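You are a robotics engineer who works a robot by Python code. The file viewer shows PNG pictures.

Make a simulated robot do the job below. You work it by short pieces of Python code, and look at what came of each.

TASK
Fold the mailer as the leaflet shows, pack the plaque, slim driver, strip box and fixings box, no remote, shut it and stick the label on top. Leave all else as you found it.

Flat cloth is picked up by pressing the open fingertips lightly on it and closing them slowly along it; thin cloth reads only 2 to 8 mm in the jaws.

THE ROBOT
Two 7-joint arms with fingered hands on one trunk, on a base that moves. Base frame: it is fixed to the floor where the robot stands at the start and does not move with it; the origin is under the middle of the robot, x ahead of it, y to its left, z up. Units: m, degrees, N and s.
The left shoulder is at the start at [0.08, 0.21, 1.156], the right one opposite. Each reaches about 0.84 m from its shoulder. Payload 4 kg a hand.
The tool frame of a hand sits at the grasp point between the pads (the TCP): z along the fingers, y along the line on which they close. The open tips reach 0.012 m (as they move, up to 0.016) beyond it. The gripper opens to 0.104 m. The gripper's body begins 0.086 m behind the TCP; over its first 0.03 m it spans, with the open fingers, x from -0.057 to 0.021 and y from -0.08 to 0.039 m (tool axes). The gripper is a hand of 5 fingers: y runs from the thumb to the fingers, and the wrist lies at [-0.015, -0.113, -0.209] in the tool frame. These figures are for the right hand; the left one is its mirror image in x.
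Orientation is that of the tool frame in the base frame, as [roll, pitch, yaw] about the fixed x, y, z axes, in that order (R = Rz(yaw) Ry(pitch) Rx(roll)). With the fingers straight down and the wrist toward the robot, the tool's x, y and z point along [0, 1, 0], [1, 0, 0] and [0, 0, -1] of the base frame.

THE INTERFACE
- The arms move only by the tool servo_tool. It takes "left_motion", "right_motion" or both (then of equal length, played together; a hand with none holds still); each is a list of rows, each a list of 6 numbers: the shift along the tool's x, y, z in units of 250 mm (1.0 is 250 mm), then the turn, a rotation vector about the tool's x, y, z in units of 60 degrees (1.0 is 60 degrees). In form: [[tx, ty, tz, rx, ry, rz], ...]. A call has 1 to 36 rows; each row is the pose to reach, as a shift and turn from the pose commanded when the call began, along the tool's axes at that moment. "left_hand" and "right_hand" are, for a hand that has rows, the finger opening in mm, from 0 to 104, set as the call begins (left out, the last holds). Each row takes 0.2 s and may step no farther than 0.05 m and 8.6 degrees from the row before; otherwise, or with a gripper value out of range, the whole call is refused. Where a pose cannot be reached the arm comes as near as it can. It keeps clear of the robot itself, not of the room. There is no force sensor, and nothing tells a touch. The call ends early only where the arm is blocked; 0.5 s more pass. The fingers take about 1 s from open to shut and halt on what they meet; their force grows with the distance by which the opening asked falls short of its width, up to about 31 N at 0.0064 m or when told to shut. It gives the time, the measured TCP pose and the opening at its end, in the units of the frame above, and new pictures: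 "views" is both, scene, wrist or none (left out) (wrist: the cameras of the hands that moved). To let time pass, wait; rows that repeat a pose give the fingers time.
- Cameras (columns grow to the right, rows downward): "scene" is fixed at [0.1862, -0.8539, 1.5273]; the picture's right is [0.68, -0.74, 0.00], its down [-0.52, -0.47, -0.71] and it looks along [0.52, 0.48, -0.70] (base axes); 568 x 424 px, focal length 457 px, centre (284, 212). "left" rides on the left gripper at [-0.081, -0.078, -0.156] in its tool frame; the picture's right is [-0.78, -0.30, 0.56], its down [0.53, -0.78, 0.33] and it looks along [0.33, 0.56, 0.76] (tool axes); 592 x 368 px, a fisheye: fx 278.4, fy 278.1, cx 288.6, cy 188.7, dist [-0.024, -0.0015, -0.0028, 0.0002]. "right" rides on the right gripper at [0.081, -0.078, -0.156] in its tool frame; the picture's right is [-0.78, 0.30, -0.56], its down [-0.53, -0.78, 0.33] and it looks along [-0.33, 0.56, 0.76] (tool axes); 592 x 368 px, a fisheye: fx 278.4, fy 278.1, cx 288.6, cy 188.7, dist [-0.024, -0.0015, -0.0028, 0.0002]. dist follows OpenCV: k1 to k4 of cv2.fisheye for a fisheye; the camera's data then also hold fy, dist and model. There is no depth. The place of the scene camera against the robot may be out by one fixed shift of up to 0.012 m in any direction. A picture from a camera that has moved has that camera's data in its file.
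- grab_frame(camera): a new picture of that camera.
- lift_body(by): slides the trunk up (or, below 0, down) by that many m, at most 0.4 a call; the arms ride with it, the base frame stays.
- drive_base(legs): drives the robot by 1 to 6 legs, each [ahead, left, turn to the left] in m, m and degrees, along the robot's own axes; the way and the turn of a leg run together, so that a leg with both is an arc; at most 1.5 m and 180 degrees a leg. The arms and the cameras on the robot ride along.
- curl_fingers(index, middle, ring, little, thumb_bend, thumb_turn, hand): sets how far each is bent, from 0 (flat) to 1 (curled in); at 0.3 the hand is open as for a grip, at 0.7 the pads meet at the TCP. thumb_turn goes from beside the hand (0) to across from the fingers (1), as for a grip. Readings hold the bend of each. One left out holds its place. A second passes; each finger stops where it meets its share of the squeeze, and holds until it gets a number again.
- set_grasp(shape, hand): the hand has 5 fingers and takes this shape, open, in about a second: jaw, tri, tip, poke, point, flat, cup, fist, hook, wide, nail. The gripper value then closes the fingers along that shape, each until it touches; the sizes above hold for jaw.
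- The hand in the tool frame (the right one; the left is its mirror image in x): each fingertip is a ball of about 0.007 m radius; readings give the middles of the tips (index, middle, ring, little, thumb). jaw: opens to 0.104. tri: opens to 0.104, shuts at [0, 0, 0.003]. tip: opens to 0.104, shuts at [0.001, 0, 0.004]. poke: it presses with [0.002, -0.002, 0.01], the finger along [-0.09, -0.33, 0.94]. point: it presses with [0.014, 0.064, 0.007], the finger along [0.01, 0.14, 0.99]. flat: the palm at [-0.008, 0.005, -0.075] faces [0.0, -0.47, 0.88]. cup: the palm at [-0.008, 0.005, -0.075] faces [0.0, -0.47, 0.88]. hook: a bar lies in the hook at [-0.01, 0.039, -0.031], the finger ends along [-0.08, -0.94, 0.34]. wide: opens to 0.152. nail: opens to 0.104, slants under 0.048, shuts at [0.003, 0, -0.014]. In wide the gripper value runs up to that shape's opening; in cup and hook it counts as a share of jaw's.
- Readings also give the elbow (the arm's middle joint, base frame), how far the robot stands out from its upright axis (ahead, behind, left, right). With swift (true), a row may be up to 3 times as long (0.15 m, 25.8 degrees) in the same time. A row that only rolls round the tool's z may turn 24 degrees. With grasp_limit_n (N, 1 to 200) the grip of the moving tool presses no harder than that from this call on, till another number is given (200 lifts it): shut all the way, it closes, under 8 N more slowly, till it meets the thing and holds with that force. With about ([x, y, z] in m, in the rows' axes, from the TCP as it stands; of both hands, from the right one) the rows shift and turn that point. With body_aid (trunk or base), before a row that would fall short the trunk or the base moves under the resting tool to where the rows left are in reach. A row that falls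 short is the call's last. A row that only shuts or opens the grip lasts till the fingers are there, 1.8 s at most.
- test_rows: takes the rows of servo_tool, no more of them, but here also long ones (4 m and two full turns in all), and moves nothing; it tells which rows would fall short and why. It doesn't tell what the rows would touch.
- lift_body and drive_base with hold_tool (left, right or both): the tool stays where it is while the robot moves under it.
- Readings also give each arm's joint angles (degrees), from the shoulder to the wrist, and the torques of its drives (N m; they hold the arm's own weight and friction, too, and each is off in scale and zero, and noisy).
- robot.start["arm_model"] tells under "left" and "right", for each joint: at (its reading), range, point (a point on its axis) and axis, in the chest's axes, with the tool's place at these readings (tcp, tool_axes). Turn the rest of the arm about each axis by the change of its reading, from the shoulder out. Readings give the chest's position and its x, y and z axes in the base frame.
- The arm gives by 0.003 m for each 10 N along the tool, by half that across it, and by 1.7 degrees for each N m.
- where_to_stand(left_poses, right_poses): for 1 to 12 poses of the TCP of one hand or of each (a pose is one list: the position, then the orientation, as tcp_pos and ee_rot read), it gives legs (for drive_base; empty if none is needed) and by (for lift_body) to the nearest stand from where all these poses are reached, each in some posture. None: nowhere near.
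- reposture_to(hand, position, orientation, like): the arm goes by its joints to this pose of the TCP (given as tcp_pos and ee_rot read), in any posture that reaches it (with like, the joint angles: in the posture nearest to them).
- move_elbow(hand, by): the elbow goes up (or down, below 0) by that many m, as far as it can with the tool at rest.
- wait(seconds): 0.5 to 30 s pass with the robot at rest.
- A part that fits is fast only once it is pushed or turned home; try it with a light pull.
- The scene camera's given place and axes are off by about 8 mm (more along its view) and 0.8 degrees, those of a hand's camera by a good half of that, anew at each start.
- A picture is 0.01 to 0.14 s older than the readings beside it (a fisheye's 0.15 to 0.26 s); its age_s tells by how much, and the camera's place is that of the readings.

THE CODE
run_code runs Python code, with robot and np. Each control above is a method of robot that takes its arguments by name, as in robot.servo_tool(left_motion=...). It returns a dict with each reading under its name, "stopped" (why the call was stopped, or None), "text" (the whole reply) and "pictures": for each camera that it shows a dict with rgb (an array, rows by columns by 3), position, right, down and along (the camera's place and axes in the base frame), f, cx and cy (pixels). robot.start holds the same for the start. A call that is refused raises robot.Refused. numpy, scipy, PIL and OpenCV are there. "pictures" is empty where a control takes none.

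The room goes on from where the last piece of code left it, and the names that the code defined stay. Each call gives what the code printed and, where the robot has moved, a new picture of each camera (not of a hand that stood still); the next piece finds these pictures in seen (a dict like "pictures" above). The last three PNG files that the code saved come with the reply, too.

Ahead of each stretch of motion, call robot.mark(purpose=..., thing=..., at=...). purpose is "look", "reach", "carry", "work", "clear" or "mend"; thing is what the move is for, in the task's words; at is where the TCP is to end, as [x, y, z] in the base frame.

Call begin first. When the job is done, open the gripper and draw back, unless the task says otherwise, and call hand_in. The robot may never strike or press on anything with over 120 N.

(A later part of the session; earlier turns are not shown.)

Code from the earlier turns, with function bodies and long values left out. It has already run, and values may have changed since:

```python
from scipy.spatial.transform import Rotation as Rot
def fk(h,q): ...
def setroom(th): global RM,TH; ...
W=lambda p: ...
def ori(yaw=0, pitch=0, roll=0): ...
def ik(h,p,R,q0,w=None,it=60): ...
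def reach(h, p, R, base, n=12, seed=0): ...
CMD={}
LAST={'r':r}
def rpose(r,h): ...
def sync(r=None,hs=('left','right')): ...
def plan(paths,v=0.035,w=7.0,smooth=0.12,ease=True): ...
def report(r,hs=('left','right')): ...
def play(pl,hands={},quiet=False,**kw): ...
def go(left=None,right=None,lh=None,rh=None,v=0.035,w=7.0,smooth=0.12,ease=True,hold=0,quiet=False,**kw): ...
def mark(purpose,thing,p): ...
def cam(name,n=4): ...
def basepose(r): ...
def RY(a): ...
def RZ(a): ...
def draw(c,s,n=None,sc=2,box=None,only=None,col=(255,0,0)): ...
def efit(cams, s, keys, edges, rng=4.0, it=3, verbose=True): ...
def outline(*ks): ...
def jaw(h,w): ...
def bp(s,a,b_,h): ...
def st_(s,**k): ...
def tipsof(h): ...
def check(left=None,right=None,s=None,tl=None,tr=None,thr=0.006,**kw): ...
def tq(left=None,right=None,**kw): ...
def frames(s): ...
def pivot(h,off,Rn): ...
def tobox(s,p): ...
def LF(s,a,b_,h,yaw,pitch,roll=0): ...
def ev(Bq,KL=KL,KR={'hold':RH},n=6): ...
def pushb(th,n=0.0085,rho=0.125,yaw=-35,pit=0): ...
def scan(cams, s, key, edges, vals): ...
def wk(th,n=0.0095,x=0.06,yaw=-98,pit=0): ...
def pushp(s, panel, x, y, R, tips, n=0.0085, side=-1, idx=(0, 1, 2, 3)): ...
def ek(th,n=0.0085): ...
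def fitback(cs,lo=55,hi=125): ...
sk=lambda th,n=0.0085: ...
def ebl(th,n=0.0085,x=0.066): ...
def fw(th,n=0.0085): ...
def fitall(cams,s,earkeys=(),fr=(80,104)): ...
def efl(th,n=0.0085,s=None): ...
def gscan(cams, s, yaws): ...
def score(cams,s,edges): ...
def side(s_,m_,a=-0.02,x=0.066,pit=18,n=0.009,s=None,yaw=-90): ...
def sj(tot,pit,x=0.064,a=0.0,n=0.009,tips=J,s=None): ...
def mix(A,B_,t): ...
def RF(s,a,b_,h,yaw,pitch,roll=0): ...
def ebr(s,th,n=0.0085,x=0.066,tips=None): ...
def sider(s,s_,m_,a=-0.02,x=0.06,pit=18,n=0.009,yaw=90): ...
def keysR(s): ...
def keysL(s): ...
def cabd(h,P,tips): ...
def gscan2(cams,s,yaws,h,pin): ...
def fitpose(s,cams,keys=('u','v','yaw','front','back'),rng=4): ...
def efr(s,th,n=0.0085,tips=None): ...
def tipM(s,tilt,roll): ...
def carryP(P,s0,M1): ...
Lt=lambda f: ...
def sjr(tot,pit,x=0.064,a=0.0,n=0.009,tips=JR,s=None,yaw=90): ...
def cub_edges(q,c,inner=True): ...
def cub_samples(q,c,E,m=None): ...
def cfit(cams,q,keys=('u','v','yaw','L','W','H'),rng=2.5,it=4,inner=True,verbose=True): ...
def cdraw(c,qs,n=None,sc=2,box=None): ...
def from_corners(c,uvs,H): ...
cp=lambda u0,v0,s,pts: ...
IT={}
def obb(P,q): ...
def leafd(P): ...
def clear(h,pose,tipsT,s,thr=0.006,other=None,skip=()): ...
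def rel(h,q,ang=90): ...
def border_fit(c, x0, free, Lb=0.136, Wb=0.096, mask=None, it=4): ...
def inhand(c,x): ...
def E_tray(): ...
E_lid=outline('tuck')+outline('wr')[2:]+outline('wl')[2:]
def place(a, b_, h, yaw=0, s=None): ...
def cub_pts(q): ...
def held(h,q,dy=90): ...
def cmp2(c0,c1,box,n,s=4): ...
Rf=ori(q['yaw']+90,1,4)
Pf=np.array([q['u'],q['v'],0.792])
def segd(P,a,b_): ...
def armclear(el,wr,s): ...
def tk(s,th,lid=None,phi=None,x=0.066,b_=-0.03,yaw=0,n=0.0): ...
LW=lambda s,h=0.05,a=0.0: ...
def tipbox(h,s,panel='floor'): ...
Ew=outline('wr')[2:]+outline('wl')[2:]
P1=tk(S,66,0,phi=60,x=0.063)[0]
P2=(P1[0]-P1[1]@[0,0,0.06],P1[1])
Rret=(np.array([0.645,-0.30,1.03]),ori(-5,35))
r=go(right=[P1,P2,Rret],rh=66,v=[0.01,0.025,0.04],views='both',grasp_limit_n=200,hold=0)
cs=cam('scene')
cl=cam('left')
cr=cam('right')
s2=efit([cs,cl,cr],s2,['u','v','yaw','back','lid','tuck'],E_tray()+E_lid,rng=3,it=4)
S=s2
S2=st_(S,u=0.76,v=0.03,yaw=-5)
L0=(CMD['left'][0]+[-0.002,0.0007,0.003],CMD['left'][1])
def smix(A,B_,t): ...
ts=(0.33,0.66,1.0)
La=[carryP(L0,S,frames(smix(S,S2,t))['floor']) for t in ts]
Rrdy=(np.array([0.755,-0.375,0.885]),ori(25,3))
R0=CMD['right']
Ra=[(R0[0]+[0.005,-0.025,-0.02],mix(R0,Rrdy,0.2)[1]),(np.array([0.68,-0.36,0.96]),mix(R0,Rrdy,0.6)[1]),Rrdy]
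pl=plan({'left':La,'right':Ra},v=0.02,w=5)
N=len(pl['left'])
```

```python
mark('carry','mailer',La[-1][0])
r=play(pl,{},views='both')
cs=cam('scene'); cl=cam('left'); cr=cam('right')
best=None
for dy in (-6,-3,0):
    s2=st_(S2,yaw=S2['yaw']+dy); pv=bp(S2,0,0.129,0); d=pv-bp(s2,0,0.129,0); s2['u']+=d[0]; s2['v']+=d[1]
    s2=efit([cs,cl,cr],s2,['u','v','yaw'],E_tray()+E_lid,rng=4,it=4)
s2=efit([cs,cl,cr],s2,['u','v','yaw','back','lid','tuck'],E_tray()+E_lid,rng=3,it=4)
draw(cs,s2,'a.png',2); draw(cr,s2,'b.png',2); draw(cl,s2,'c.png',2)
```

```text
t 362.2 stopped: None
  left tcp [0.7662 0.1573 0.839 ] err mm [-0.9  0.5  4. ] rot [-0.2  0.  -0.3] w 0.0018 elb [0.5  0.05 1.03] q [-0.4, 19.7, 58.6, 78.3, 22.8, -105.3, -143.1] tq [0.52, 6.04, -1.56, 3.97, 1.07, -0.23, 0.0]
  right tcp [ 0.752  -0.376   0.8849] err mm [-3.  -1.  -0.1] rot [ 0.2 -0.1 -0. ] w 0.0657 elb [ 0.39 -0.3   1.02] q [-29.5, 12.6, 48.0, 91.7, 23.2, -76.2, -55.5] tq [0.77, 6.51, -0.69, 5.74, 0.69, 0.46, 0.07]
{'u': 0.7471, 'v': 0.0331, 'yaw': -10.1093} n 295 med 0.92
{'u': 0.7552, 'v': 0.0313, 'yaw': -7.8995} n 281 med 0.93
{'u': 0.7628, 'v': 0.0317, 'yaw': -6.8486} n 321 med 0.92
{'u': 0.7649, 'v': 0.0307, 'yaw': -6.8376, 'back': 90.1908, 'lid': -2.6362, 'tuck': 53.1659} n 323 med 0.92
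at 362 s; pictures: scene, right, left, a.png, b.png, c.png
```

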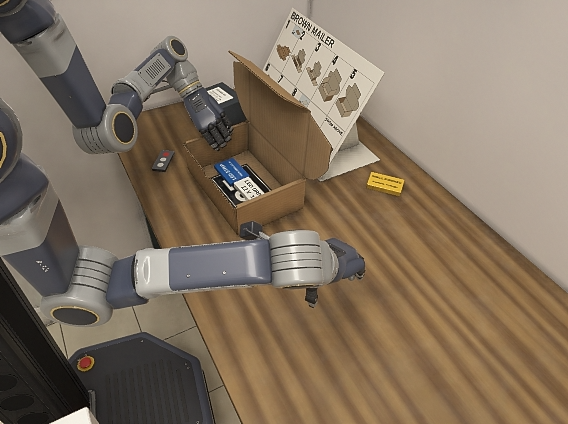

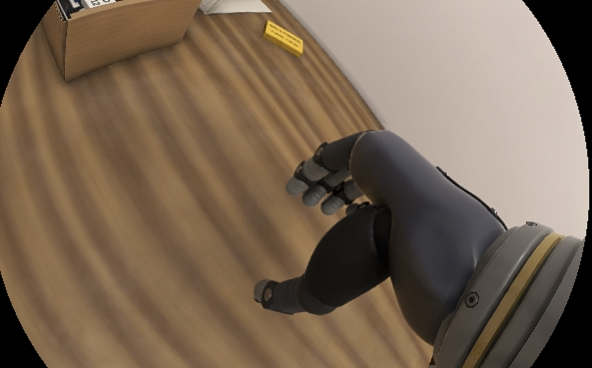

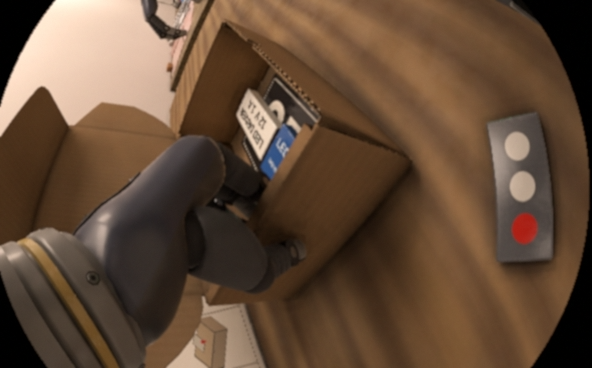

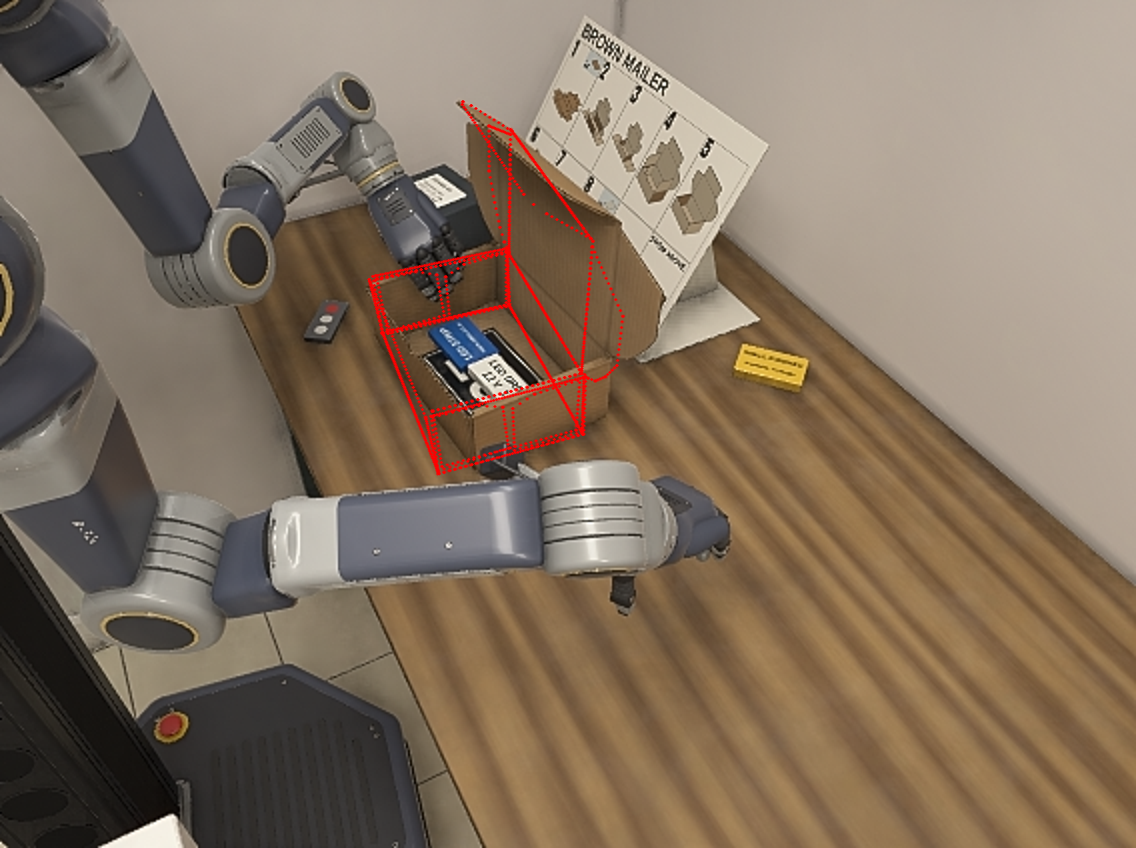

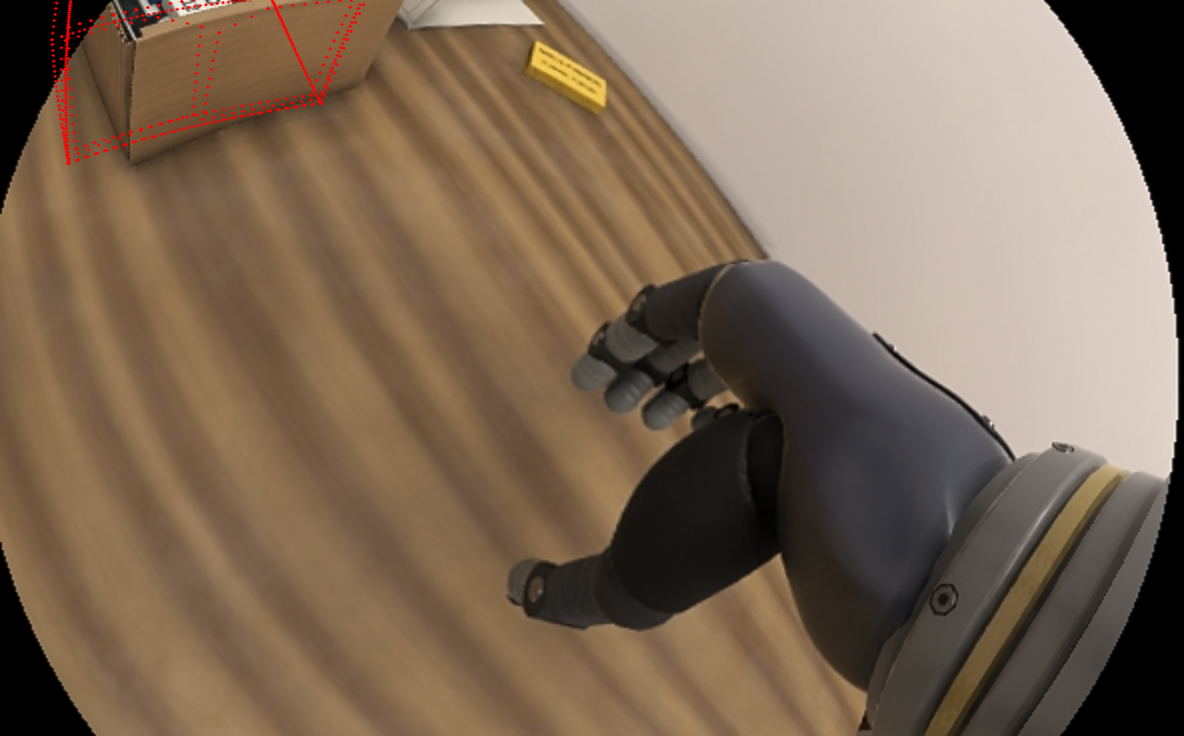

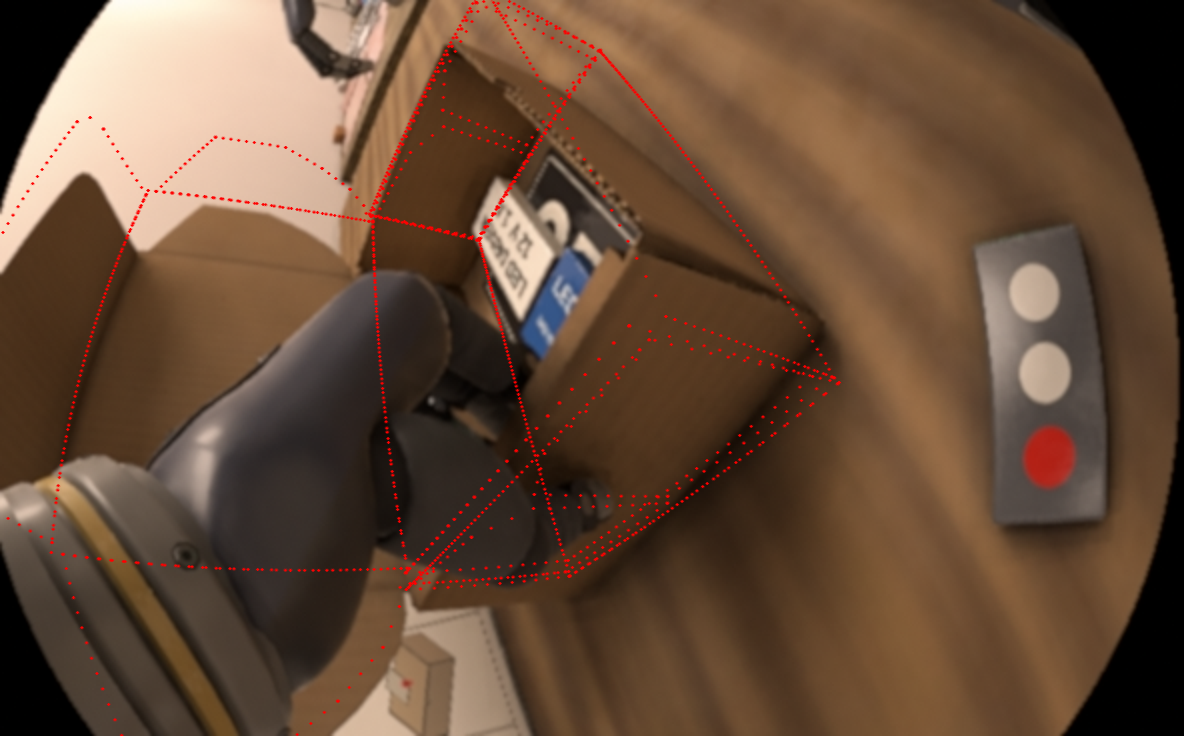

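```python
def about(s,yaw,pv=(0,0.129,0)):
    s2=st_(s,yaw=yaw); d=bp(s,*pv)-bp(s2,*pv); s2['u']+=d[0]; s2['v']+=d[1]; return s2
s2=about(st_(S2,u=0.757,v=0.029),5.5)
for i in range(2): s2=efit([cs,cl,cr],s2,['u','v','yaw'],E_tray()+E_lid,rng=6,it=4)
s2=efit([cs,cl,cr],s2,['u','v','yaw','back','lid','tuck'],E_tray()+E_lid,rng=3,it=4)
draw(cs,s2,'a.png',2); draw(cl,s2,'c.png',2); S=s2
for yw in (S['yaw'],0,-5):
  s_=about(S,yw)
  for Bq in ((0.49,-0.11,0,1.312),(0.51,-0.13,0,1.312)):
    x=reach('right',Pf,Rf,Bq,n=8); print(round(yw),Bq,[(round(y[0]),y[2].round(2).tolist(),armclear(y[2],y[3],s_)) for y in x[:3]],clear('right',(Pf,Rf),jaw('right',70),s_,0.08))
```

```text
{'u': 0.7809, 'v': 0.0266, 'yaw': 3.537} n 498 med 0.74
{'u': 0.7825, 'v': 0.0278, 'yaw': 3.1702} n 506 med 0.72
{'u': 0.7831, 'v': 0.0273, 'yaw': 3.8379, 'back': 91.9339, 'lid': -5.6849, 'tuck': 56.6672} n 530 med 0.56
4 (0.49, -0.11, 0, 1.312) [(29, [0.78, -0.35, 1.1], ('wr', np.float64(0.07))), (29, [0.8, -0.37, 1.13], ('wr', np.float64(0.078))), (29, [0.76, -0.32, 1.08], ('wr', np.float64(0.055)))] {'cam-wr': 75, 'palm-table': 72, 'f0-table': 35, 't0-table': 2, 'f1-table': 32, 't1-table': 0, 'f2-table': 35, 't2-table': 3, 'f3-table': 44, 't3-table': 16, 'thumb-table': 43, 'tt-table': 1, 'palm-bwall': 65, 'f1-bwall': 67, 't1-bwall': 69, 'f2-bwall': 59, 't2-bwall': 61, 'f3-bwall': 58, 't3-bwall': 60, 'palm-fix': 60, 'f0-fix': 31, 't0-fix': 8, 'f1-fix': 35, 't1-fix': 8, 'f2-fix': 34, 't2-fix': 9, 'f3-fix': 35, 't3-fix': 13, 'thumb-fix': 35, 'tt-fix': 8}
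4 (0.51, -0.13, 0, 1.312) [(35, [0.79, -0.38, 1.1], ('wr', np.float64(0.078))), (35, [0.82, -0.39, 1.13], ('wr', np.float64(0.088))), (35, [0.76, -0.34, 1.07], ('wr', np.float64(0.063)))] {'cam-wr': 75, 'palm-table': 72, 'f0-table': 35, 't0-table': 2, 'f1-table': 32, 't1-table': 0, 'f2-table': 35, 't2-table': 3, 'f3-table': 44, 't3-table': 16, 'thumb-table': 43, 'tt-table': 1, 'palm-bwall': 65, 'f1-bwall': 67, 't1-bwall': 69, 'f2-bwall': 59, 't2-bwall': 61, 'f3-bwall': 58, 't3-bwall': 60, 'palm-fix': 60, 'f0-fix': 31, 't0-fix': 8, 'f1-fix': 35, 't1-fix': 8, 'f2-fix': 34, 't2-fix': 9, 'f3-fix': 35, 't3-fix': 13, 'thumb-fix': 35, 'tt-fix': 8}
0 (0.49, -0.11, 0, 1.312) [(29, [0.78, -0.35, 1.1], ('wr', np.float64(0.076))), (29, [0.8, -0.37, 1.13], ('wr', np.float64(0.086))), (29, [0.76, -0.32, 1.08], ('wr', np.float64(0.058)))] {'palm-table': 72, 'f0-table': 35, 't0-table': 2, 'f1-table': 32, 't1-table': 0, 'f2-table': 35, 't2-table': 3, 'f3-table': 44, 't3-table': 16, 'thumb-table': 43, 'tt-table': 1, 'palm-bwall': 65, 'f1-bwall': 67, 't1-bwall': 69, 'f2-bwall': 59, 't2-bwall': 61, 'f3-bwall': 58, 't3-bwall': 60, 'palm-fix': 60, 'f0-fix': 31, 't0-fix': 8, 'f1-fix': 35, 't1-fix': 8, 'f2-fix': 34, 't2-fix': 9, 'f3-fix': 35, 't3-fix': 13, 'thumb-fix': 35, 'tt-fix': 8}
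0 (0.51, -0.13, 0, 1.312) [(35, [0.79, -0.38, 1.1], ('wr', np.float64(0.085))), (35, [0.82, -0.39, 1.13], ('wr', np.float64(0.099))), (35, [0.76, -0.34, 1.07], ('wr', np.float64(0.066)))] {'palm-table': 72, 'f0-table': 35, 't0-table': 2, 'f1-table': 32, 't1-table': 0, 'f2-table': 35, 't2-table': 3, 'f3-table': 44, 't3-table': 16, 'thumb-table': 43, 'tt-table': 1, 'palm-bwall': 65, 'f1-bwall': 67, 't1-bwall': 69, 'f2-bwall': 59, 't2-bwall': 61, 'f3-bwall': 58, 't3-bwall': 60, 'palm-fix': 60, 'f0-fix': 31, 't0-fix': 8, 'f1-fix': 35, 't1-fix': 8, 'f2-fix': 34, 't2-fix': 9, 'f3-fix': 35, 't3-fix': 13, 'thumb-fix': 35, 'tt-fix': 8}
-5 (0.49, -0.11, 0, 1.312) [(29, [0.78, -0.35, 1.1], ('wr', np.float64(0.086))), (29, [0.8, -0.37, 1.13], ('wr', np.float64(0.099))), (29, [0.76, -0.32, 1.08], ('wr', np.float64(0.063)))] {'palm-table': 72, 'f0-table': 35, 't0-table': 2, 'f1-table': 32, 't1-table': 0, 'f2-table': 35, 't2-table': 3, 'f3-table': 44, 't3-table': 16, 'thumb-table': 43, 'tt-table': 1, 'palm-bwall': 65, 'f1-bwall': 67, 't1-bwall': 69, 'f2-bwall': 59, 't2-bwall': 61, 'f3-bwall': 58, 't3-bwall': 60, 'palm-fix': 60, 'f0-fix': 31, 't0-fix': 8, 'f1-fix': 35, 't1-fix': 8, 'f2-fix': 34, 't2-fix': 9, 'f3-fix': 35, 't3-fix': 13, 'thumb-fix': 35, 'tt-fix': 8}
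-5 (0.51, -0.13, 0, 1.312) [(35, [0.79, -0.38, 1.1], ('wr', np.float64(0.097))), (35, [0.82, -0.39, 1.13], ('wr', np.float64(0.115))), (35, [0.76, -0.34, 1.07], ('wr', np.float64(0.073)))] {'palm-table': 72, 'f0-table': 35, 't0-table': 2, 'f1-table': 32, 't1-table': 0, 'f2-table': 35, 't2-table': 3, 'f3-table': 44, 't3-table': 16, 'thumb-table': 43, 'tt-table': 1, 'palm-bwall': 65, 'f1-bwall': 67, 't1-bwall': 69, 'f2-bwall': 59, 't2-bwall': 61, 'f3-bwall': 58, 't3-bwall': 60, 'palm-fix': 60, 'f0-fix': 31, 't0-fix': 8, 'f1-fix': 35, 't1-fix': 8, 'f2-fix': 34, 't2-fix': 9, 'f3-fix': 35, 't3-fix': 13, 'thumb-fix': 35, 'tt-fix': 8}
at 362 s; pictures: a.png, c.png
```

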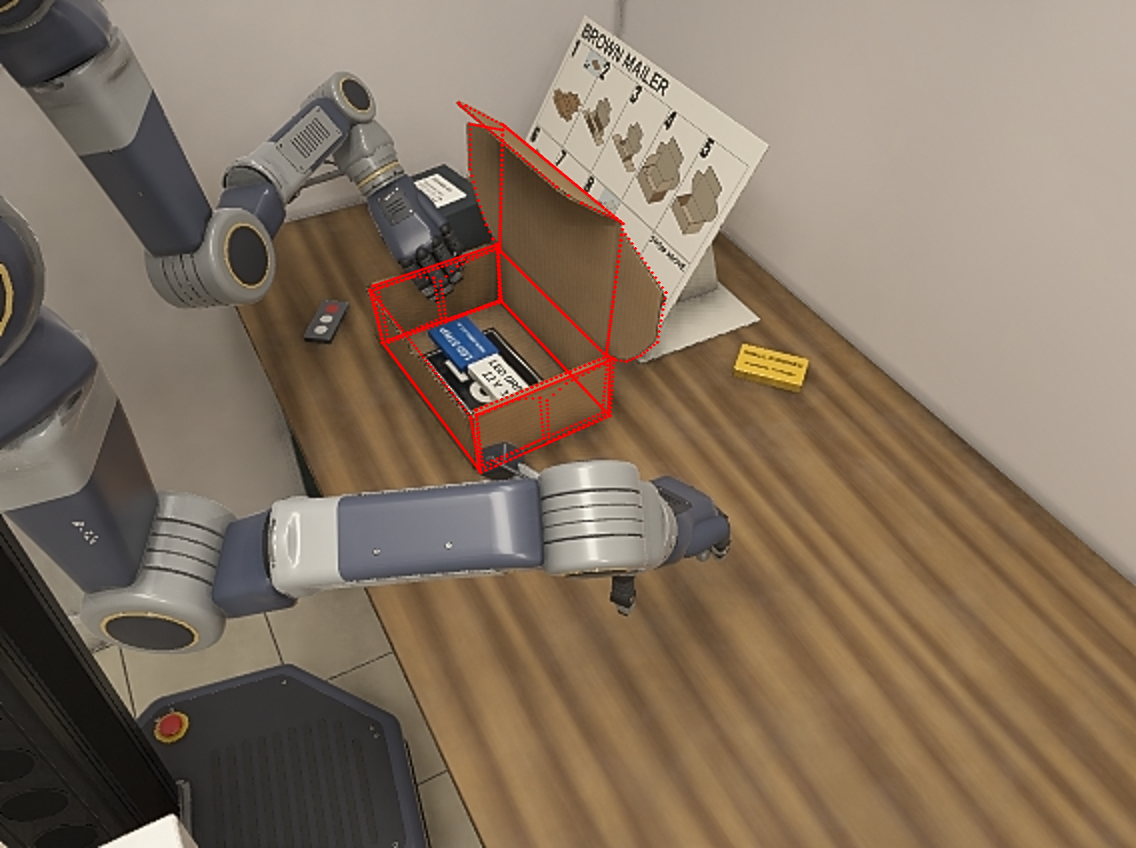

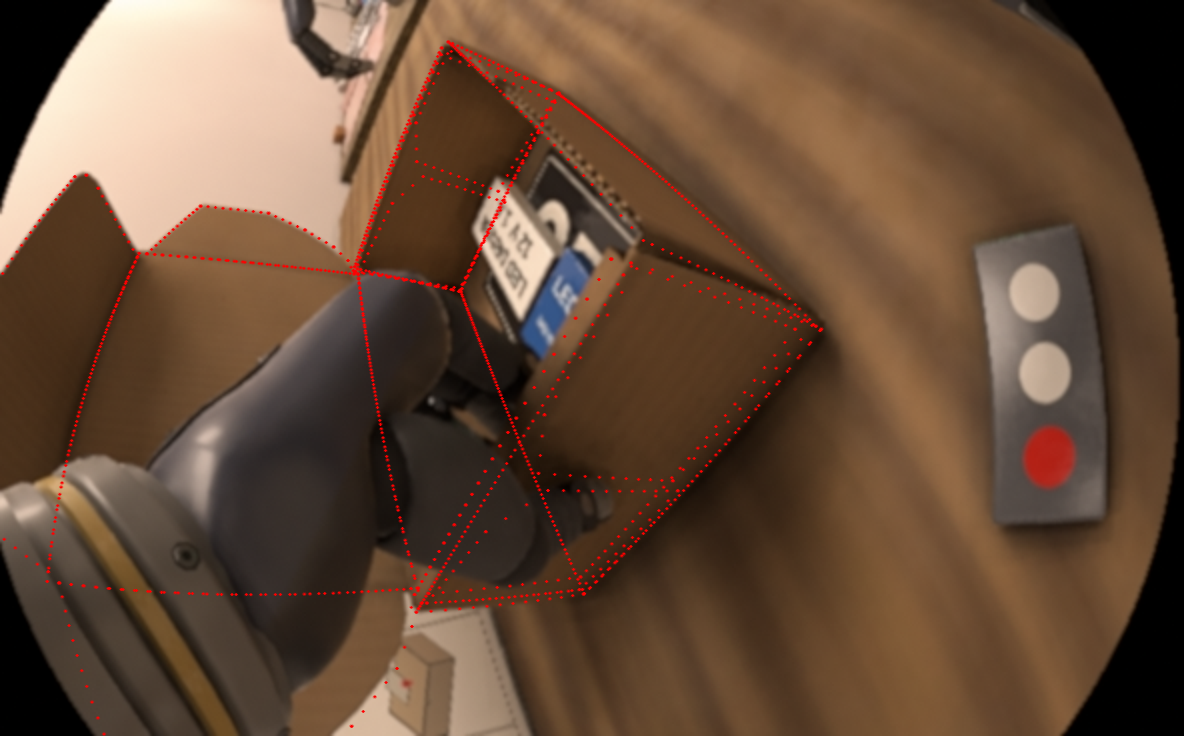

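```python
S=efit([cs,cl,cr],st_(S,back=87.5,lid=0.5),['u','v','yaw','lid','tuck'],E_tray()+E_lid,rng=3,it=3)
B=basepose(LAST['r']); print(B)
Lc=rpose(LAST['r'],'left')
for Bq in ((0.307,-0.108,-10,1.312),(0.40,-0.112,-7,1.312),(0.45,-0.115,-5,1.312),(0.505,-0.12,-3,1.312),(0.505,-0.12,0,1.312),(0.40,-0.06,0,1.312),(0.28,0.0,3,1.312)):
    print(Bq,[(round(y[0]),y[2].round(2).tolist(),y[1].round(0).tolist()) for y in reach('left',*Lc,Bq,n=8)[:2]],[round(y[0]) for y in reach('right',Pf,Rf,Bq,n=3)[:1]])
```

```text
{'u': 0.782, 'v': 0.027, 'yaw': 2.9758, 'lid': 0.2061, 'tuck': 55.8706} n 520 med 0.72
(np.float64(0.3066382754037545), np.float64(-0.1065268888938901), np.float64(-9.951265119331136), np.float64(1.3118))
(0.307, -0.108, -10, 1.312) [(14, [0.48, 0.09, 1.02], [23.0, 14.0, 26.0, 78.0, 35.0, -101.0, -135.0]), (11, [0.5, 0.07, 1.02], [6.0, 17.0, 49.0, 78.0, 27.0, -104.0, -140.0])] []
(0.4, -0.112, -7, 1.312) [(34, [0.42, 0.21, 1.05], [-55.0, -28.0, 76.0, 91.0, 70.0, -81.0, -122.0]), (22, [0.42, 0.29, 1.1], [-64.0, -44.0, 67.0, 91.0, 85.0, -65.0, -118.0])] []
(0.45, -0.115, -5, 1.312) [(25, [0.44, 0.15, 1.04], [-32.0, -22.0, 64.0, 96.0, 62.0, -90.0, -129.0]), (23, [0.42, 0.26, 1.1], [-52.0, -43.0, 60.0, 96.0, 82.0, -68.0, -122.0])] []
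(0.505, -0.12, -3, 1.312) [(30, [0.43, 0.18, 1.08], [-30.0, -36.0, 55.0, 101.0, 72.0, -82.0, -131.0]), (9, [0.44, 0.29, 1.16], [-53.0, -57.0, 48.0, 101.0, 93.0, -56.0, -127.0])] [29]
(0.505, -0.12, 0, 1.312) [(30, [0.43, 0.17, 1.06], [-32.0, -32.0, 56.0, 100.0, 69.0, -85.0, -130.0]), (14, [0.43, 0.28, 1.14], [-53.0, -52.0, 51.0, 100.0, 88.0, -61.0, -125.0])] [34]
(0.4, -0.06, 0, 1.312) [(27, [0.43, 0.18, 1.02], [-47.0, -9.0, 66.0, 94.0, 51.0, -88.0, -121.0]), (23, [0.44, 0.16, 1.01], [-27.0, -5.0, 51.0, 94.0, 46.0, -92.0, -125.0])] []
(0.28, 0.0, 3, 1.312) [(29, [0.42, 0.19, 1.02], [-16.0, 19.0, 31.0, 73.0, 33.0, -86.0, -120.0]), (29, [0.42, 0.18, 1.02], [-18.0, 19.0, 33.0, 73.0, 32.0, -86.0, -121.0])] []
at 362 s; pictures: none, as the robot has not moved
```

```python
def leg_to(Bt):
    B0=basepose(LAST['r']); d=RZ(-B0[2])[:2,:2]@(np.array(Bt[:2])-B0[:2]); return [round(float(d[0]),4),round(float(d[1]),4),round(float(Bt[2]-B0[2]),2)]
lg=leg_to((0.505,-0.118,-1)); print(lg)
mark('reach','fixings box',[0.99,-0.31,0.885])
r=robot.drive_base(legs=[lg],hold_tool='left'); LAST['r']=r; report(r); sync(r); B=basepose(r); print(B)
cs=cam('scene'); cl=cam('left'); cr=cam('right')
S=efit([cs,cl,cr],S,['u','v','yaw'],E_tray()+E_lid,rng=4,it=4)
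draw(cs,S,'a.png',2); cdraw(cr,IT.values(),'b.png')
```

```text
[0.1974, 0.023, 8.95]
t 366.9 stopped: None
  left tcp [0.7682 0.1559 0.8394] err mm [ 1.  -0.8  4.4] rot [-0.3  0.2  0.1] w 0.0018 elb [0.45 0.12 1.04] q [-11.4, -24.2, 45.5, 102.7, 58.9, -93.1, -133.9] tq [0.87, -1.04, 0.18, 3.93, 1.17, -0.15, -0.11]
  right tcp [ 0.9892 -0.2986  0.8841] err mm [234.2  76.4  -0.9] rot [ 0.1 -0.3  8.7] w 0.0657 elb [ 0.62 -0.28  1.01] q [-29.4, 12.7, 48.0, 91.6, 23.2, -76.2, -55.5] tq [0.58, 6.75, -1.04, 5.49, 0.7, 0.55, 0.01]
(np.float64(0.5058517053992854), np.float64(-0.10177933063561828), np.float64(-0.9912938427842289), np.float64(1.3111))
{'u': 0.7823, 'v': 0.0281, 'yaw': 2.3809} n 410 med 0.87
at 367 s; pictures: scene, right, a.png, b.png
```

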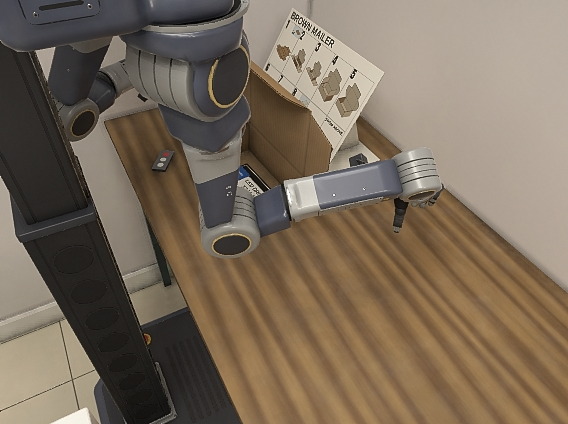

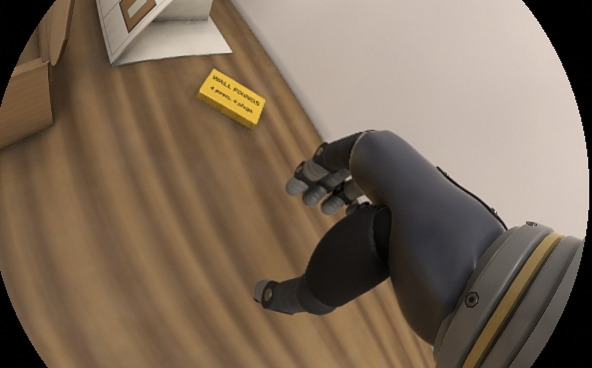

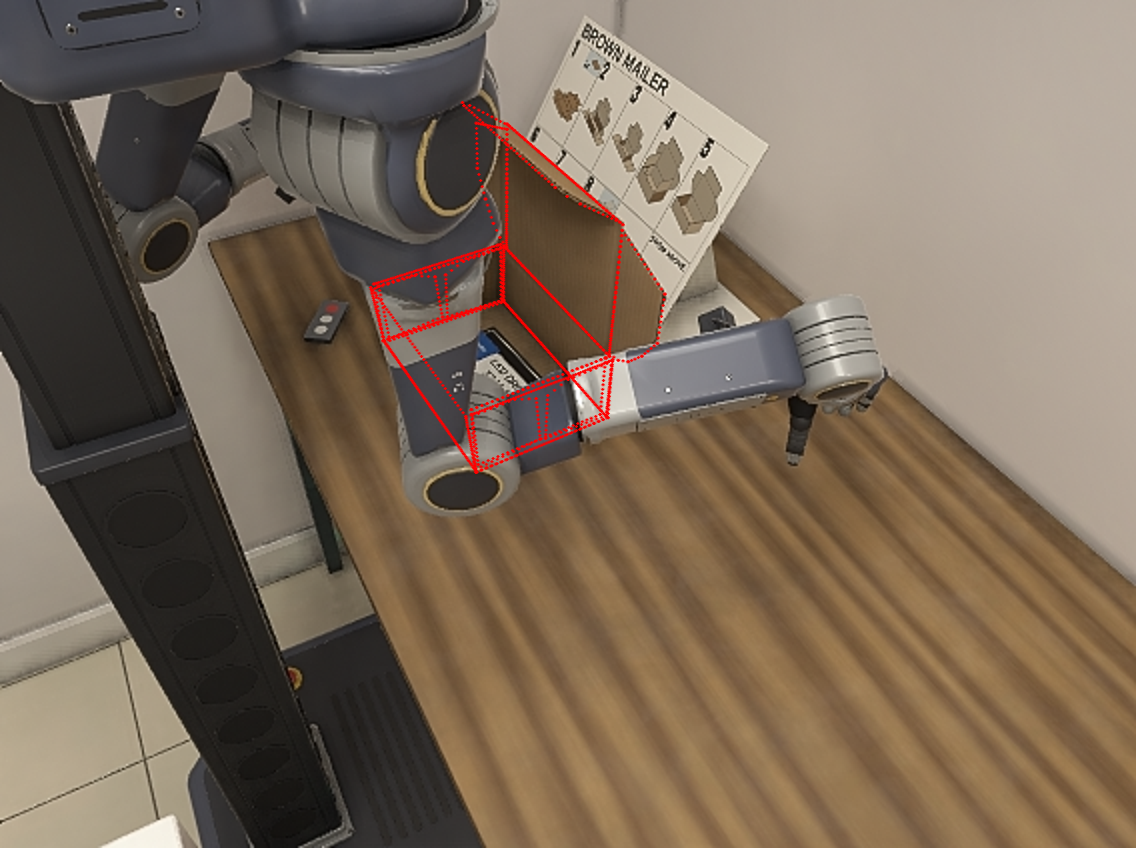

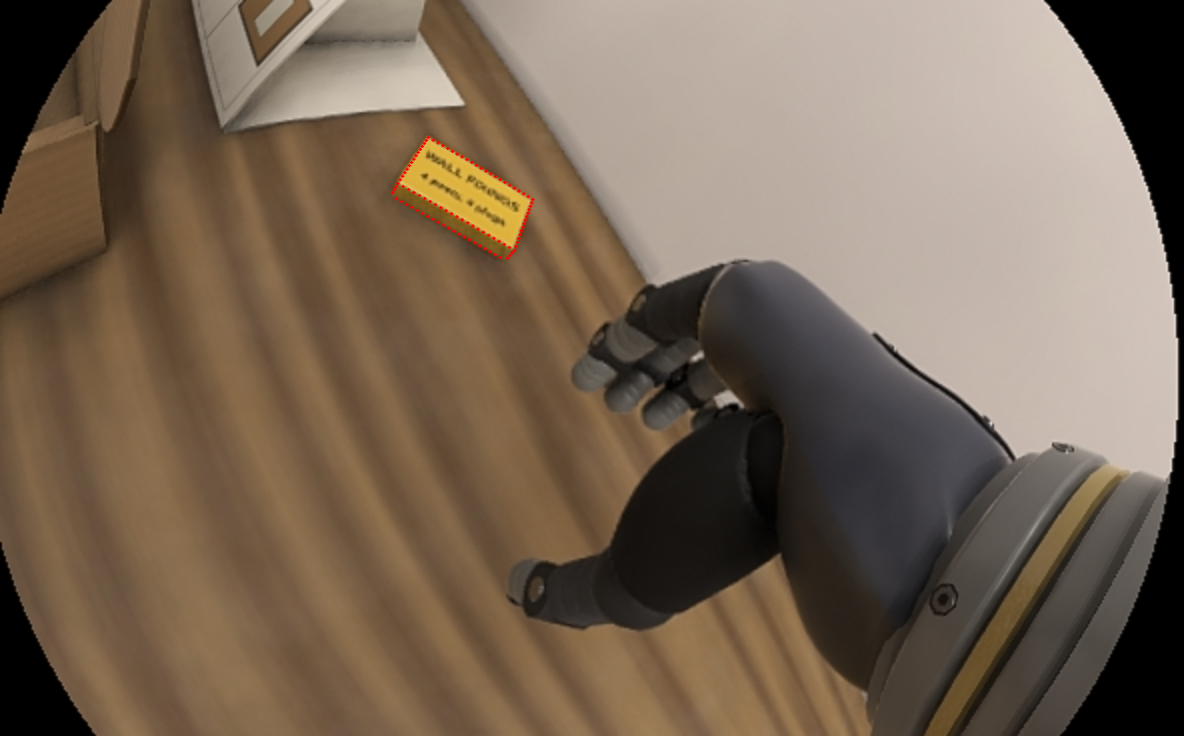

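```python
q=cfit([cr],IT['fix'],keys=('u','v','yaw','H'),rng=2); IT['fix']=q
def simarm(h,poses,q0=None):
    Rb=RZ(B[2]); c=np.array([B[0],B[1],B[3]]); qq=np.array(LAST['r'][h+'_joint angles']) if q0 is None else q0; out=[]
    for p,R in poses:
        qq,e,P=ik(h,Rb.T@(p-c),Rb.T@R,qq); out.append((Rb@P[3]+c,Rb@P[5]+c,e,qq))
    return out
Rf=ori(q['yaw']+90,1.0,3.5); Pf=np.array([q['u'],q['v'],0.7925])+Rf@[0.007,0,0]; Pf[2]=0.7925
Ra=[(np.array([1.07,-0.19,0.85]),Rf),(Pf+[0,0,0.03],Rf),(Pf,Rf)]
pl=plan({'right':Ra},v=0.03)['right']
for (el,wr,e,qq) in simarm('right',pl): print(el.round(2),wr.round(2),armclear(el,wr,S),round(e,4))
check(right=Ra,s=S,tr=jaw('right',70),thr=0.04)
```

```text
{'u': 1.1, 'v': -0.1225, 'yaw': -49.4946, 'L': 0.0849, 'W': 0.0529, 'H': 0.011} n 96 med 0.21
[ 0.63 -0.27  1.02] [ 0.9  -0.37  1.08] ('wr', np.float64(0.146)) 0.0
[ 0.64 -0.26  1.02] [ 0.92 -0.35  1.08] ('wr', np.float64(0.125)) 0.0
[ 0.66 -0.25  1.03] [ 0.95 -0.33  1.07] ('wr', np.float64(0.105)) 0.0
[ 0.68 -0.24  1.03] [ 0.97 -0.32  1.07] ('wr', np.float64(0.086)) 0.0
[ 0.69 -0.24  1.04] [ 0.99 -0.3   1.06] ('wr', np.float64(0.069)) 0.0
[ 0.71 -0.23  1.05] [ 1.   -0.28  1.05] ('wr', np.float64(0.052)) 0.0
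[ 0.71 -0.22  1.06] [ 1.01 -0.25  1.04] ('wr', np.float64(0.036)) 0.0
[ 0.72 -0.22  1.06] [ 1.02 -0.23  1.03] ('wr', np.float64(0.02)) 0.0
[ 0.73 -0.22  1.07] [ 1.02 -0.21  1.01] ('wr', np.float64(0.01)) 0.0
[ 0.73 -0.22  1.07] [ 1.02 -0.21  1.  ] ('wr', np.float64(0.007)) 0.0
right 9 {'cam-wr': (40, 3), 't0-fix': (8, 8), 't1-fix': (8, 8), 't2-fix': (9, 8), 't0-table': (3, 8), 't1-table': (1, 8), 'tt-table': (1, 8), 'tt-fix': (8, 8), 't2-table': (4, 8), 't3-table': (17, 8), 't3-fix': (14, 8), 'f0-table': (36, 8), 'f1-table': (33, 8), 'f2-table': (36, 8), 'f0-fix': (32, 8), 'f1-fix': (36, 8), 'f2-fix': (35, 8), 'f3-fix': (37, 8), 'thumb-fix': (37, 8)}
9 rows: every row is in reach
right fingertips at the last pose, as now bent (base frame): [[1.032, -0.449, 0.791], [1.038, -0.465, 0.79], [1.045, -0.479, 0.793], [1.051, -0.495, 0.804], [0.959, -0.484, 0.79]]
at 367 s; pictures: scene
```

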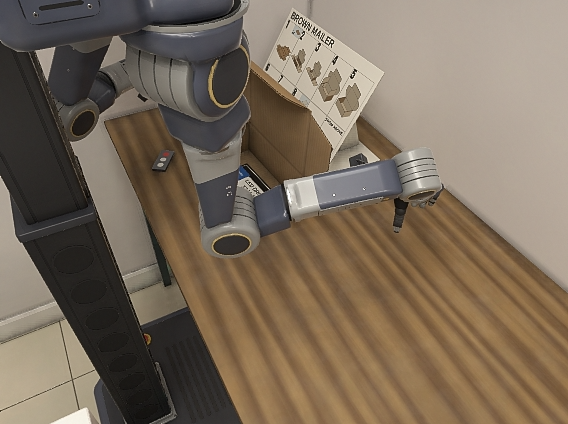

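```python
Ppre=(Pf+[0.0,-0.012,0.045],Rf)
xs=reach('right',*Ppre,B,n=40,seed=1); q0=np.array(LAST['r']['right_joint angles']); print(q0)
xs.sort(key=lambda y:y[2][1])
for y in xs[::2]: print(round(y[0]),y[2].round(2),y[1].round(0),armclear(y[2],y[3],S),round(np.abs(y[1]-q0).max()))
```

```text
[-29.4  12.7  48.   91.6  23.2 -76.2 -55.5]
45 [ 0.83 -0.41  1.17] [  17.   62. -102.   50.   82.  -26.   -6.] ('wr', np.float64(0.102)) 150
49 [ 0.81 -0.41  1.15] [ 18.  57. -93.  51.  74. -30.  -8.] ('wr', np.float64(0.099)) 141
48 [ 0.81 -0.41  1.14] [ 18.  55. -89.  50.  71. -32.  -9.] ('wr', np.float64(0.097)) 137
48 [ 0.8  -0.41  1.13] [ 18.  53. -85.  50.  68. -33. -10.] ('wr', np.float64(0.096)) 133
26 [ 0.85 -0.4   1.22] [  13.   70. -121.   50.  104.  -16.   -8.] ('wr', np.float64(0.105)) 169
48 [ 0.78 -0.4   1.11] [ 16.  48. -73.  50.  60. -38. -14.] ('wr', np.float64(0.09)) 121
48 [ 0.78 -0.39  1.1 ] [ 16.  47. -71.  50.  59. -39. -15.] ('wr', np.float64(0.089)) 119
48 [ 0.78 -0.39  1.1 ] [ 15.  46. -68.  50.  57. -40. -16.] ('wr', np.float64(0.087)) 116
48 [ 0.77 -0.38  1.09] [ 14.  44. -63.  50.  54. -42. -18.] ('wr', np.float64(0.084)) 111
48 [ 0.77 -0.38  1.09] [ 14.  44. -62.  50.  54. -42. -18.] ('wr', np.float64(0.084)) 110
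49 [ 0.77 -0.38  1.09] [ 14.  44. -62.  51.  53. -42. -18.] ('wr', np.float64(0.083)) 110
48 [ 0.77 -0.38  1.09] [ 14.  44. -61.  50.  53. -42. -18.] ('wr', np.float64(0.083)) 109
48 [ 0.77 -0.38  1.09] [ 13.  43. -59.  50.  52. -43. -19.] ('wr', np.float64(0.082)) 107
48 [ 0.76 -0.37  1.08] [ 12.  42. -55.  50.  50. -44. -20.] ('wr', np.float64(0.08)) 103
48 [ 0.76 -0.37  1.08] [ 12.  42. -54.  50.  49. -44. -21.] ('wr', np.float64(0.079)) 102
48 [ 0.75 -0.35  1.07] [  8.  39. -43.  50.  44. -47. -24.] ('wr', np.float64(0.072)) 91
48 [ 0.74 -0.32  1.06] [ -0.  35. -24.  50.  35. -51. -30.] ('wr', np.float64(0.06)) 72
at 367 s; pictures: none, as the robot has not moved
```

```python
Rb=RZ(B[2]); cB=np.array([B[0],B[1],B[3]])
qt,e,P=ik('right',Rb.T@(Ppre[0]-cB),Rb.T@Ppre[1],[0,35,-24,50,35,-51,-30]); print(qt.round(1),e)
for t in np.linspace(0,1,11):
    p_,R_,P,_=fk('right',q0+(qt-q0)*t); po=(Rb@p_+cB,Rb@R_); d=clear('right',po,jaw('right',66),S,0.06); k=min(d,key=d.get) if d else None
    print(round(t,1),po[0].round(3),(Rb@P[3]+cB).round(2),armclear(Rb@P[3]+cB,Rb@P[5]+cB,S),k,d.get(k),{k:v for k,v in d.items() if 'wr' in k.split('-')[1] or 'leaf' in k})
```

```text
[ -0.2  35.4 -24.   50.5  35.3 -50.9 -30.4] 8.336817525176177e-05
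0.0 [ 0.988 -0.297  0.886] [ 0.62 -0.27  1.02] ('wr', np.float64(0.157)) None None {}
0.1 [ 1.008 -0.262  0.886] [ 0.63 -0.27  1.02] ('wr', np.float64(0.135)) None None {}
0.2 [ 1.025 -0.23   0.887] [ 0.64 -0.27  1.02] ('wr', np.float64(0.116)) cam-wr 51 {'cam-wr': 51}
0.3 [ 1.039 -0.2    0.888] [ 0.66 -0.28  1.02] ('wr', np.float64(0.099)) cam-wr 38 {'cam-wr': 38}
0.4 [ 1.052 -0.174  0.888] [ 0.67 -0.28  1.03] ('wr', np.float64(0.084)) cam-wr 35 {'cam-wr': 35}
0.5 [ 1.062 -0.152  0.886] [ 0.68 -0.28  1.03] ('wr', np.float64(0.073)) cam-wr 38 {'cam-wr': 38}
0.6 [ 1.07  -0.135  0.881] [ 0.69 -0.29  1.03] ('wr', np.float64(0.064)) cam-wr 42 {'cam-wr': 42}
0.7 [ 1.077 -0.124  0.874] [ 0.71 -0.29  1.04] ('wr', np.float64(0.059)) cam-wr 47 {'cam-wr': 47}
0.8 [ 1.084 -0.118  0.865] [ 0.72 -0.3   1.04] ('wr', np.float64(0.056)) cam-wr 53 {'cam-wr': 53}
0.9 [ 1.09  -0.12   0.852] [ 0.73 -0.31  1.05] ('wr', np.float64(0.056)) t1-fix 51 {}
1.0 [ 1.095 -0.129  0.838] [ 0.74 -0.32  1.06] ('wr', np.float64(0.06)) t1-fix 35 {}
at 367 s; pictures: none, as the robot has not moved
```

```python
rpy=lambda R:[float(x) for x in Rot.from_matrix(RM@R).as_euler('xyz',degrees=True)]
mark('reach','fixings box',Ppre[0])
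r=robot.reposture_to(hand='right',position=[float(x) for x in W(Ppre[0])],orientation=rpy(Ppre[1]),like=[float(x) for x in qt]); LAST['r']=r
CMD['right']=Ppre; report(r); sync(r,['right'])
cs=cam('scene'); cr=cam('right')
q=cfit([cr],IT['fix'],keys=('u','v','yaw'),rng=3); print(rel('right',q))
draw(cs,S,'a.png',2); cdraw(cr,[q],'b.png')
```

```text
t 370.0 stopped: None
  left tcp [0.7681 0.1562 0.8392] err mm [-0.1  0.3 -0.2] rot [-0.  -0.1 -0.1] w 0.0017 elb [0.45 0.12 1.04] q [-11.4, -24.3, 45.4, 102.6, 58.9, -92.9, -134.0] tq [0.38, -0.71, 0.33, 3.95, 1.22, -0.24, -0.06]
  right tcp [ 1.0961 -0.1288  0.839 ] err mm [0.7 0.4 1.5] rot [ 0.2  0.1 -0.1] w 0.0657 elb [ 0.74 -0.32  1.06] q [-0.8, 35.0, -22.7, 51.1, 34.5, -51.1, -30.4] tq [0.61, 12.16, 0.99, 6.02, 0.39, 0.61, 0.04]
{'u': 1.1015, 'v': -0.1256, 'yaw': -49.1843, 'L': 0.0849, 'W': 0.0529, 'H': 0.011} n 80 med 0.29
[[ 0.0333  0.0071  0.0562]
 [ 0.0332 -0.0099  0.0547]
 [ 0.035  -0.0267  0.0571]
 [ 0.0344 -0.0427  0.069 ]
 [-0.0468  0.0015  0.0551]]
at 370 s; pictures: scene, right, a.png, b.png
```

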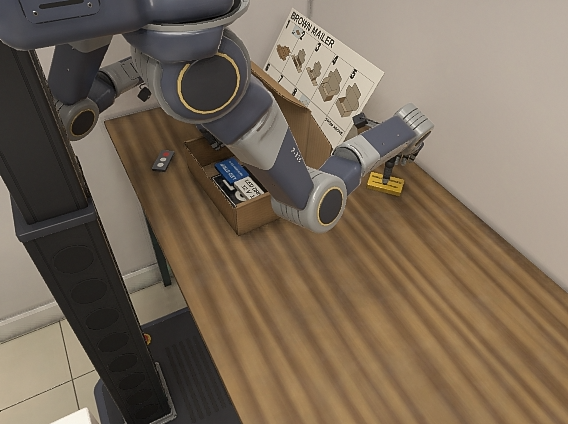

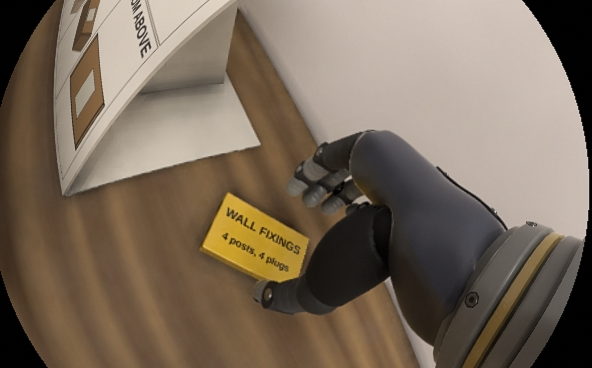

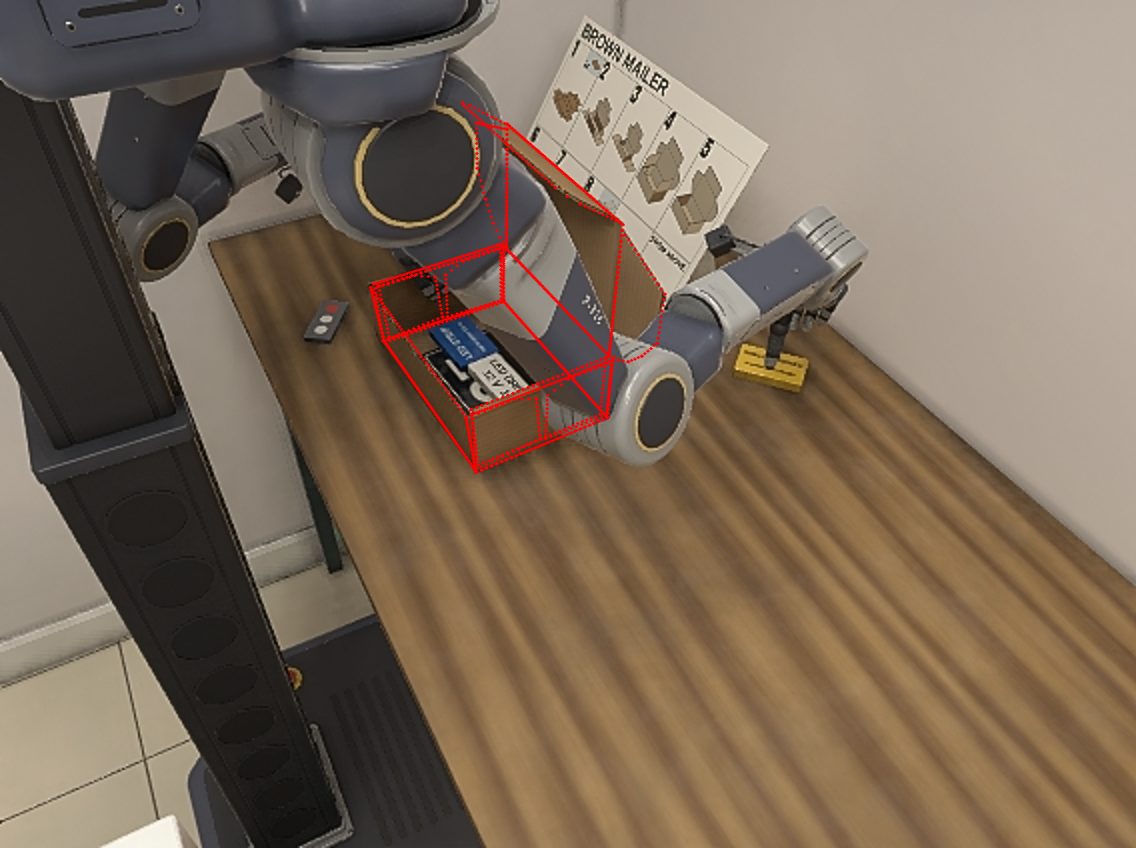

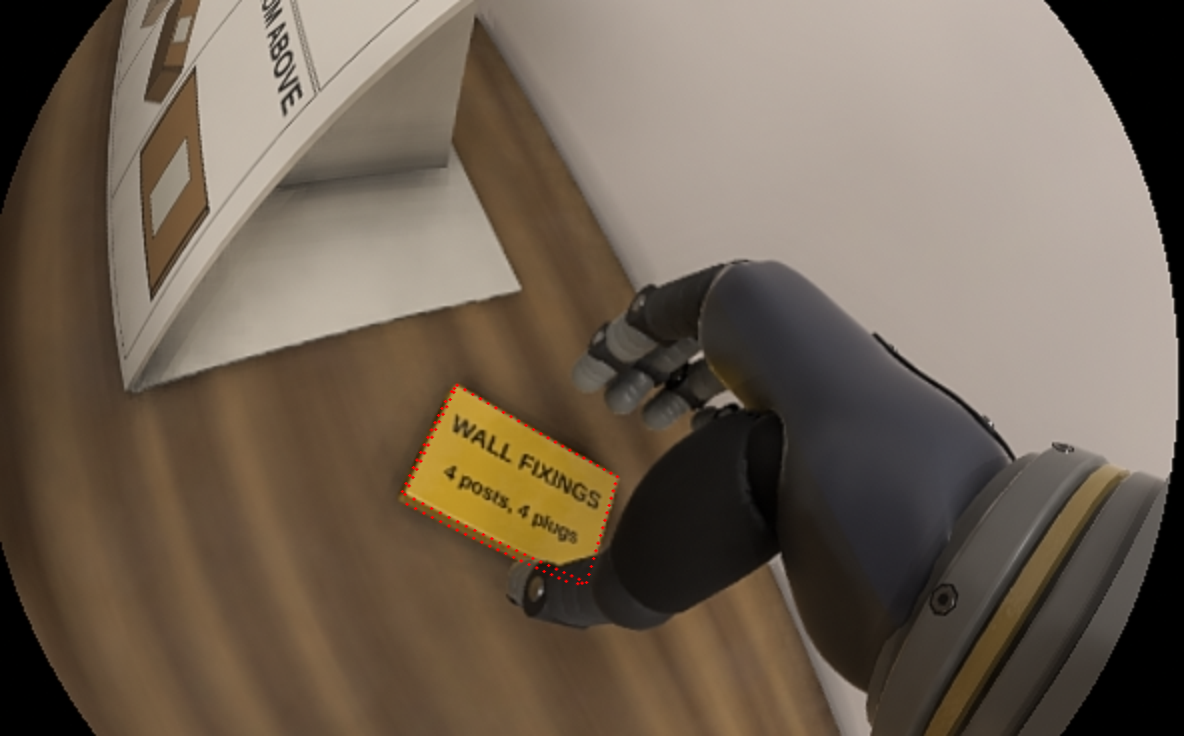

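```python
q.update(u=1.1008,v=-0.1243); IT['fix']=q
Rf=ori(q['yaw']+90,1.0,4); Pf=np.array([q['u'],q['v'],0.7915])+Rf@[0.007,0,0]; Pf[2]=0.7915
mark('reach','fixings box',Pf)
r=go(right=[(Pf+[0,0,0.02],Rf),(Pf,Rf)],rh=68,v=0.013,quiet=True); report(r,['right']); print(rel('right',q))
hm=rel('right',q)[[0,1,4],2].min()
if abs(hm-0.0085)>0.0013:
    Pf[2]+=0.0085-hm; r=play({'right':[(Pf,Rf)]},{},quiet=True); print(rel('right',q))
r=play({'right':[CMD['right']]},{'right':0},quiet=True,grasp_limit_n=5); report(r,['right']); print(rel('right',q),r['right_bend'])
```

```text
t 371.3 stopped: None
  right tcp [ 1.0947 -0.1178  0.7915] err mm [-1.5  1.2  0. ] rot [-0.1 -0.2 -0. ] w 0.0672 elb [ 0.74 -0.31  1.06] q [-4.4, 36.8, -22.0, 39.1, 39.1, -42.3, -36.2] tq [0.43, 11.21, 0.51, 5.15, 0.13, 0.58, 0.01]
[[ 0.04    0.0152  0.0089]
 [ 0.0404 -0.0021  0.0073]
 [ 0.041  -0.0186  0.0097]
 [ 0.0396 -0.0341  0.021 ]
 [-0.0425  0.0091  0.0075]]
t 372.0 stopped: None
  right tcp [ 1.0946 -0.1183  0.7916] err mm [-1.7  0.8  0.1] rot [-0.3 -0.3 -0. ] w 0.0553 elb [ 0.74 -0.31  1.06] q [-4.4, 36.8, -22.0, 39.0, 39.0, -42.3, -36.1] tq [-0.29, 11.13, 0.51, 4.55, 0.26, 0.63, -0.02]
[[ 0.0328  0.0136  0.0089]
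 [ 0.0332 -0.0023  0.0077]
 [ 0.032  -0.0183  0.0099]
 [ 0.0339 -0.0339  0.0195]
 [-0.0371  0.0088  0.0077]] [0.49, 0.5, 0.5, 0.48, 0.49, 1.0]
at 372 s; pictures: scene, right
```

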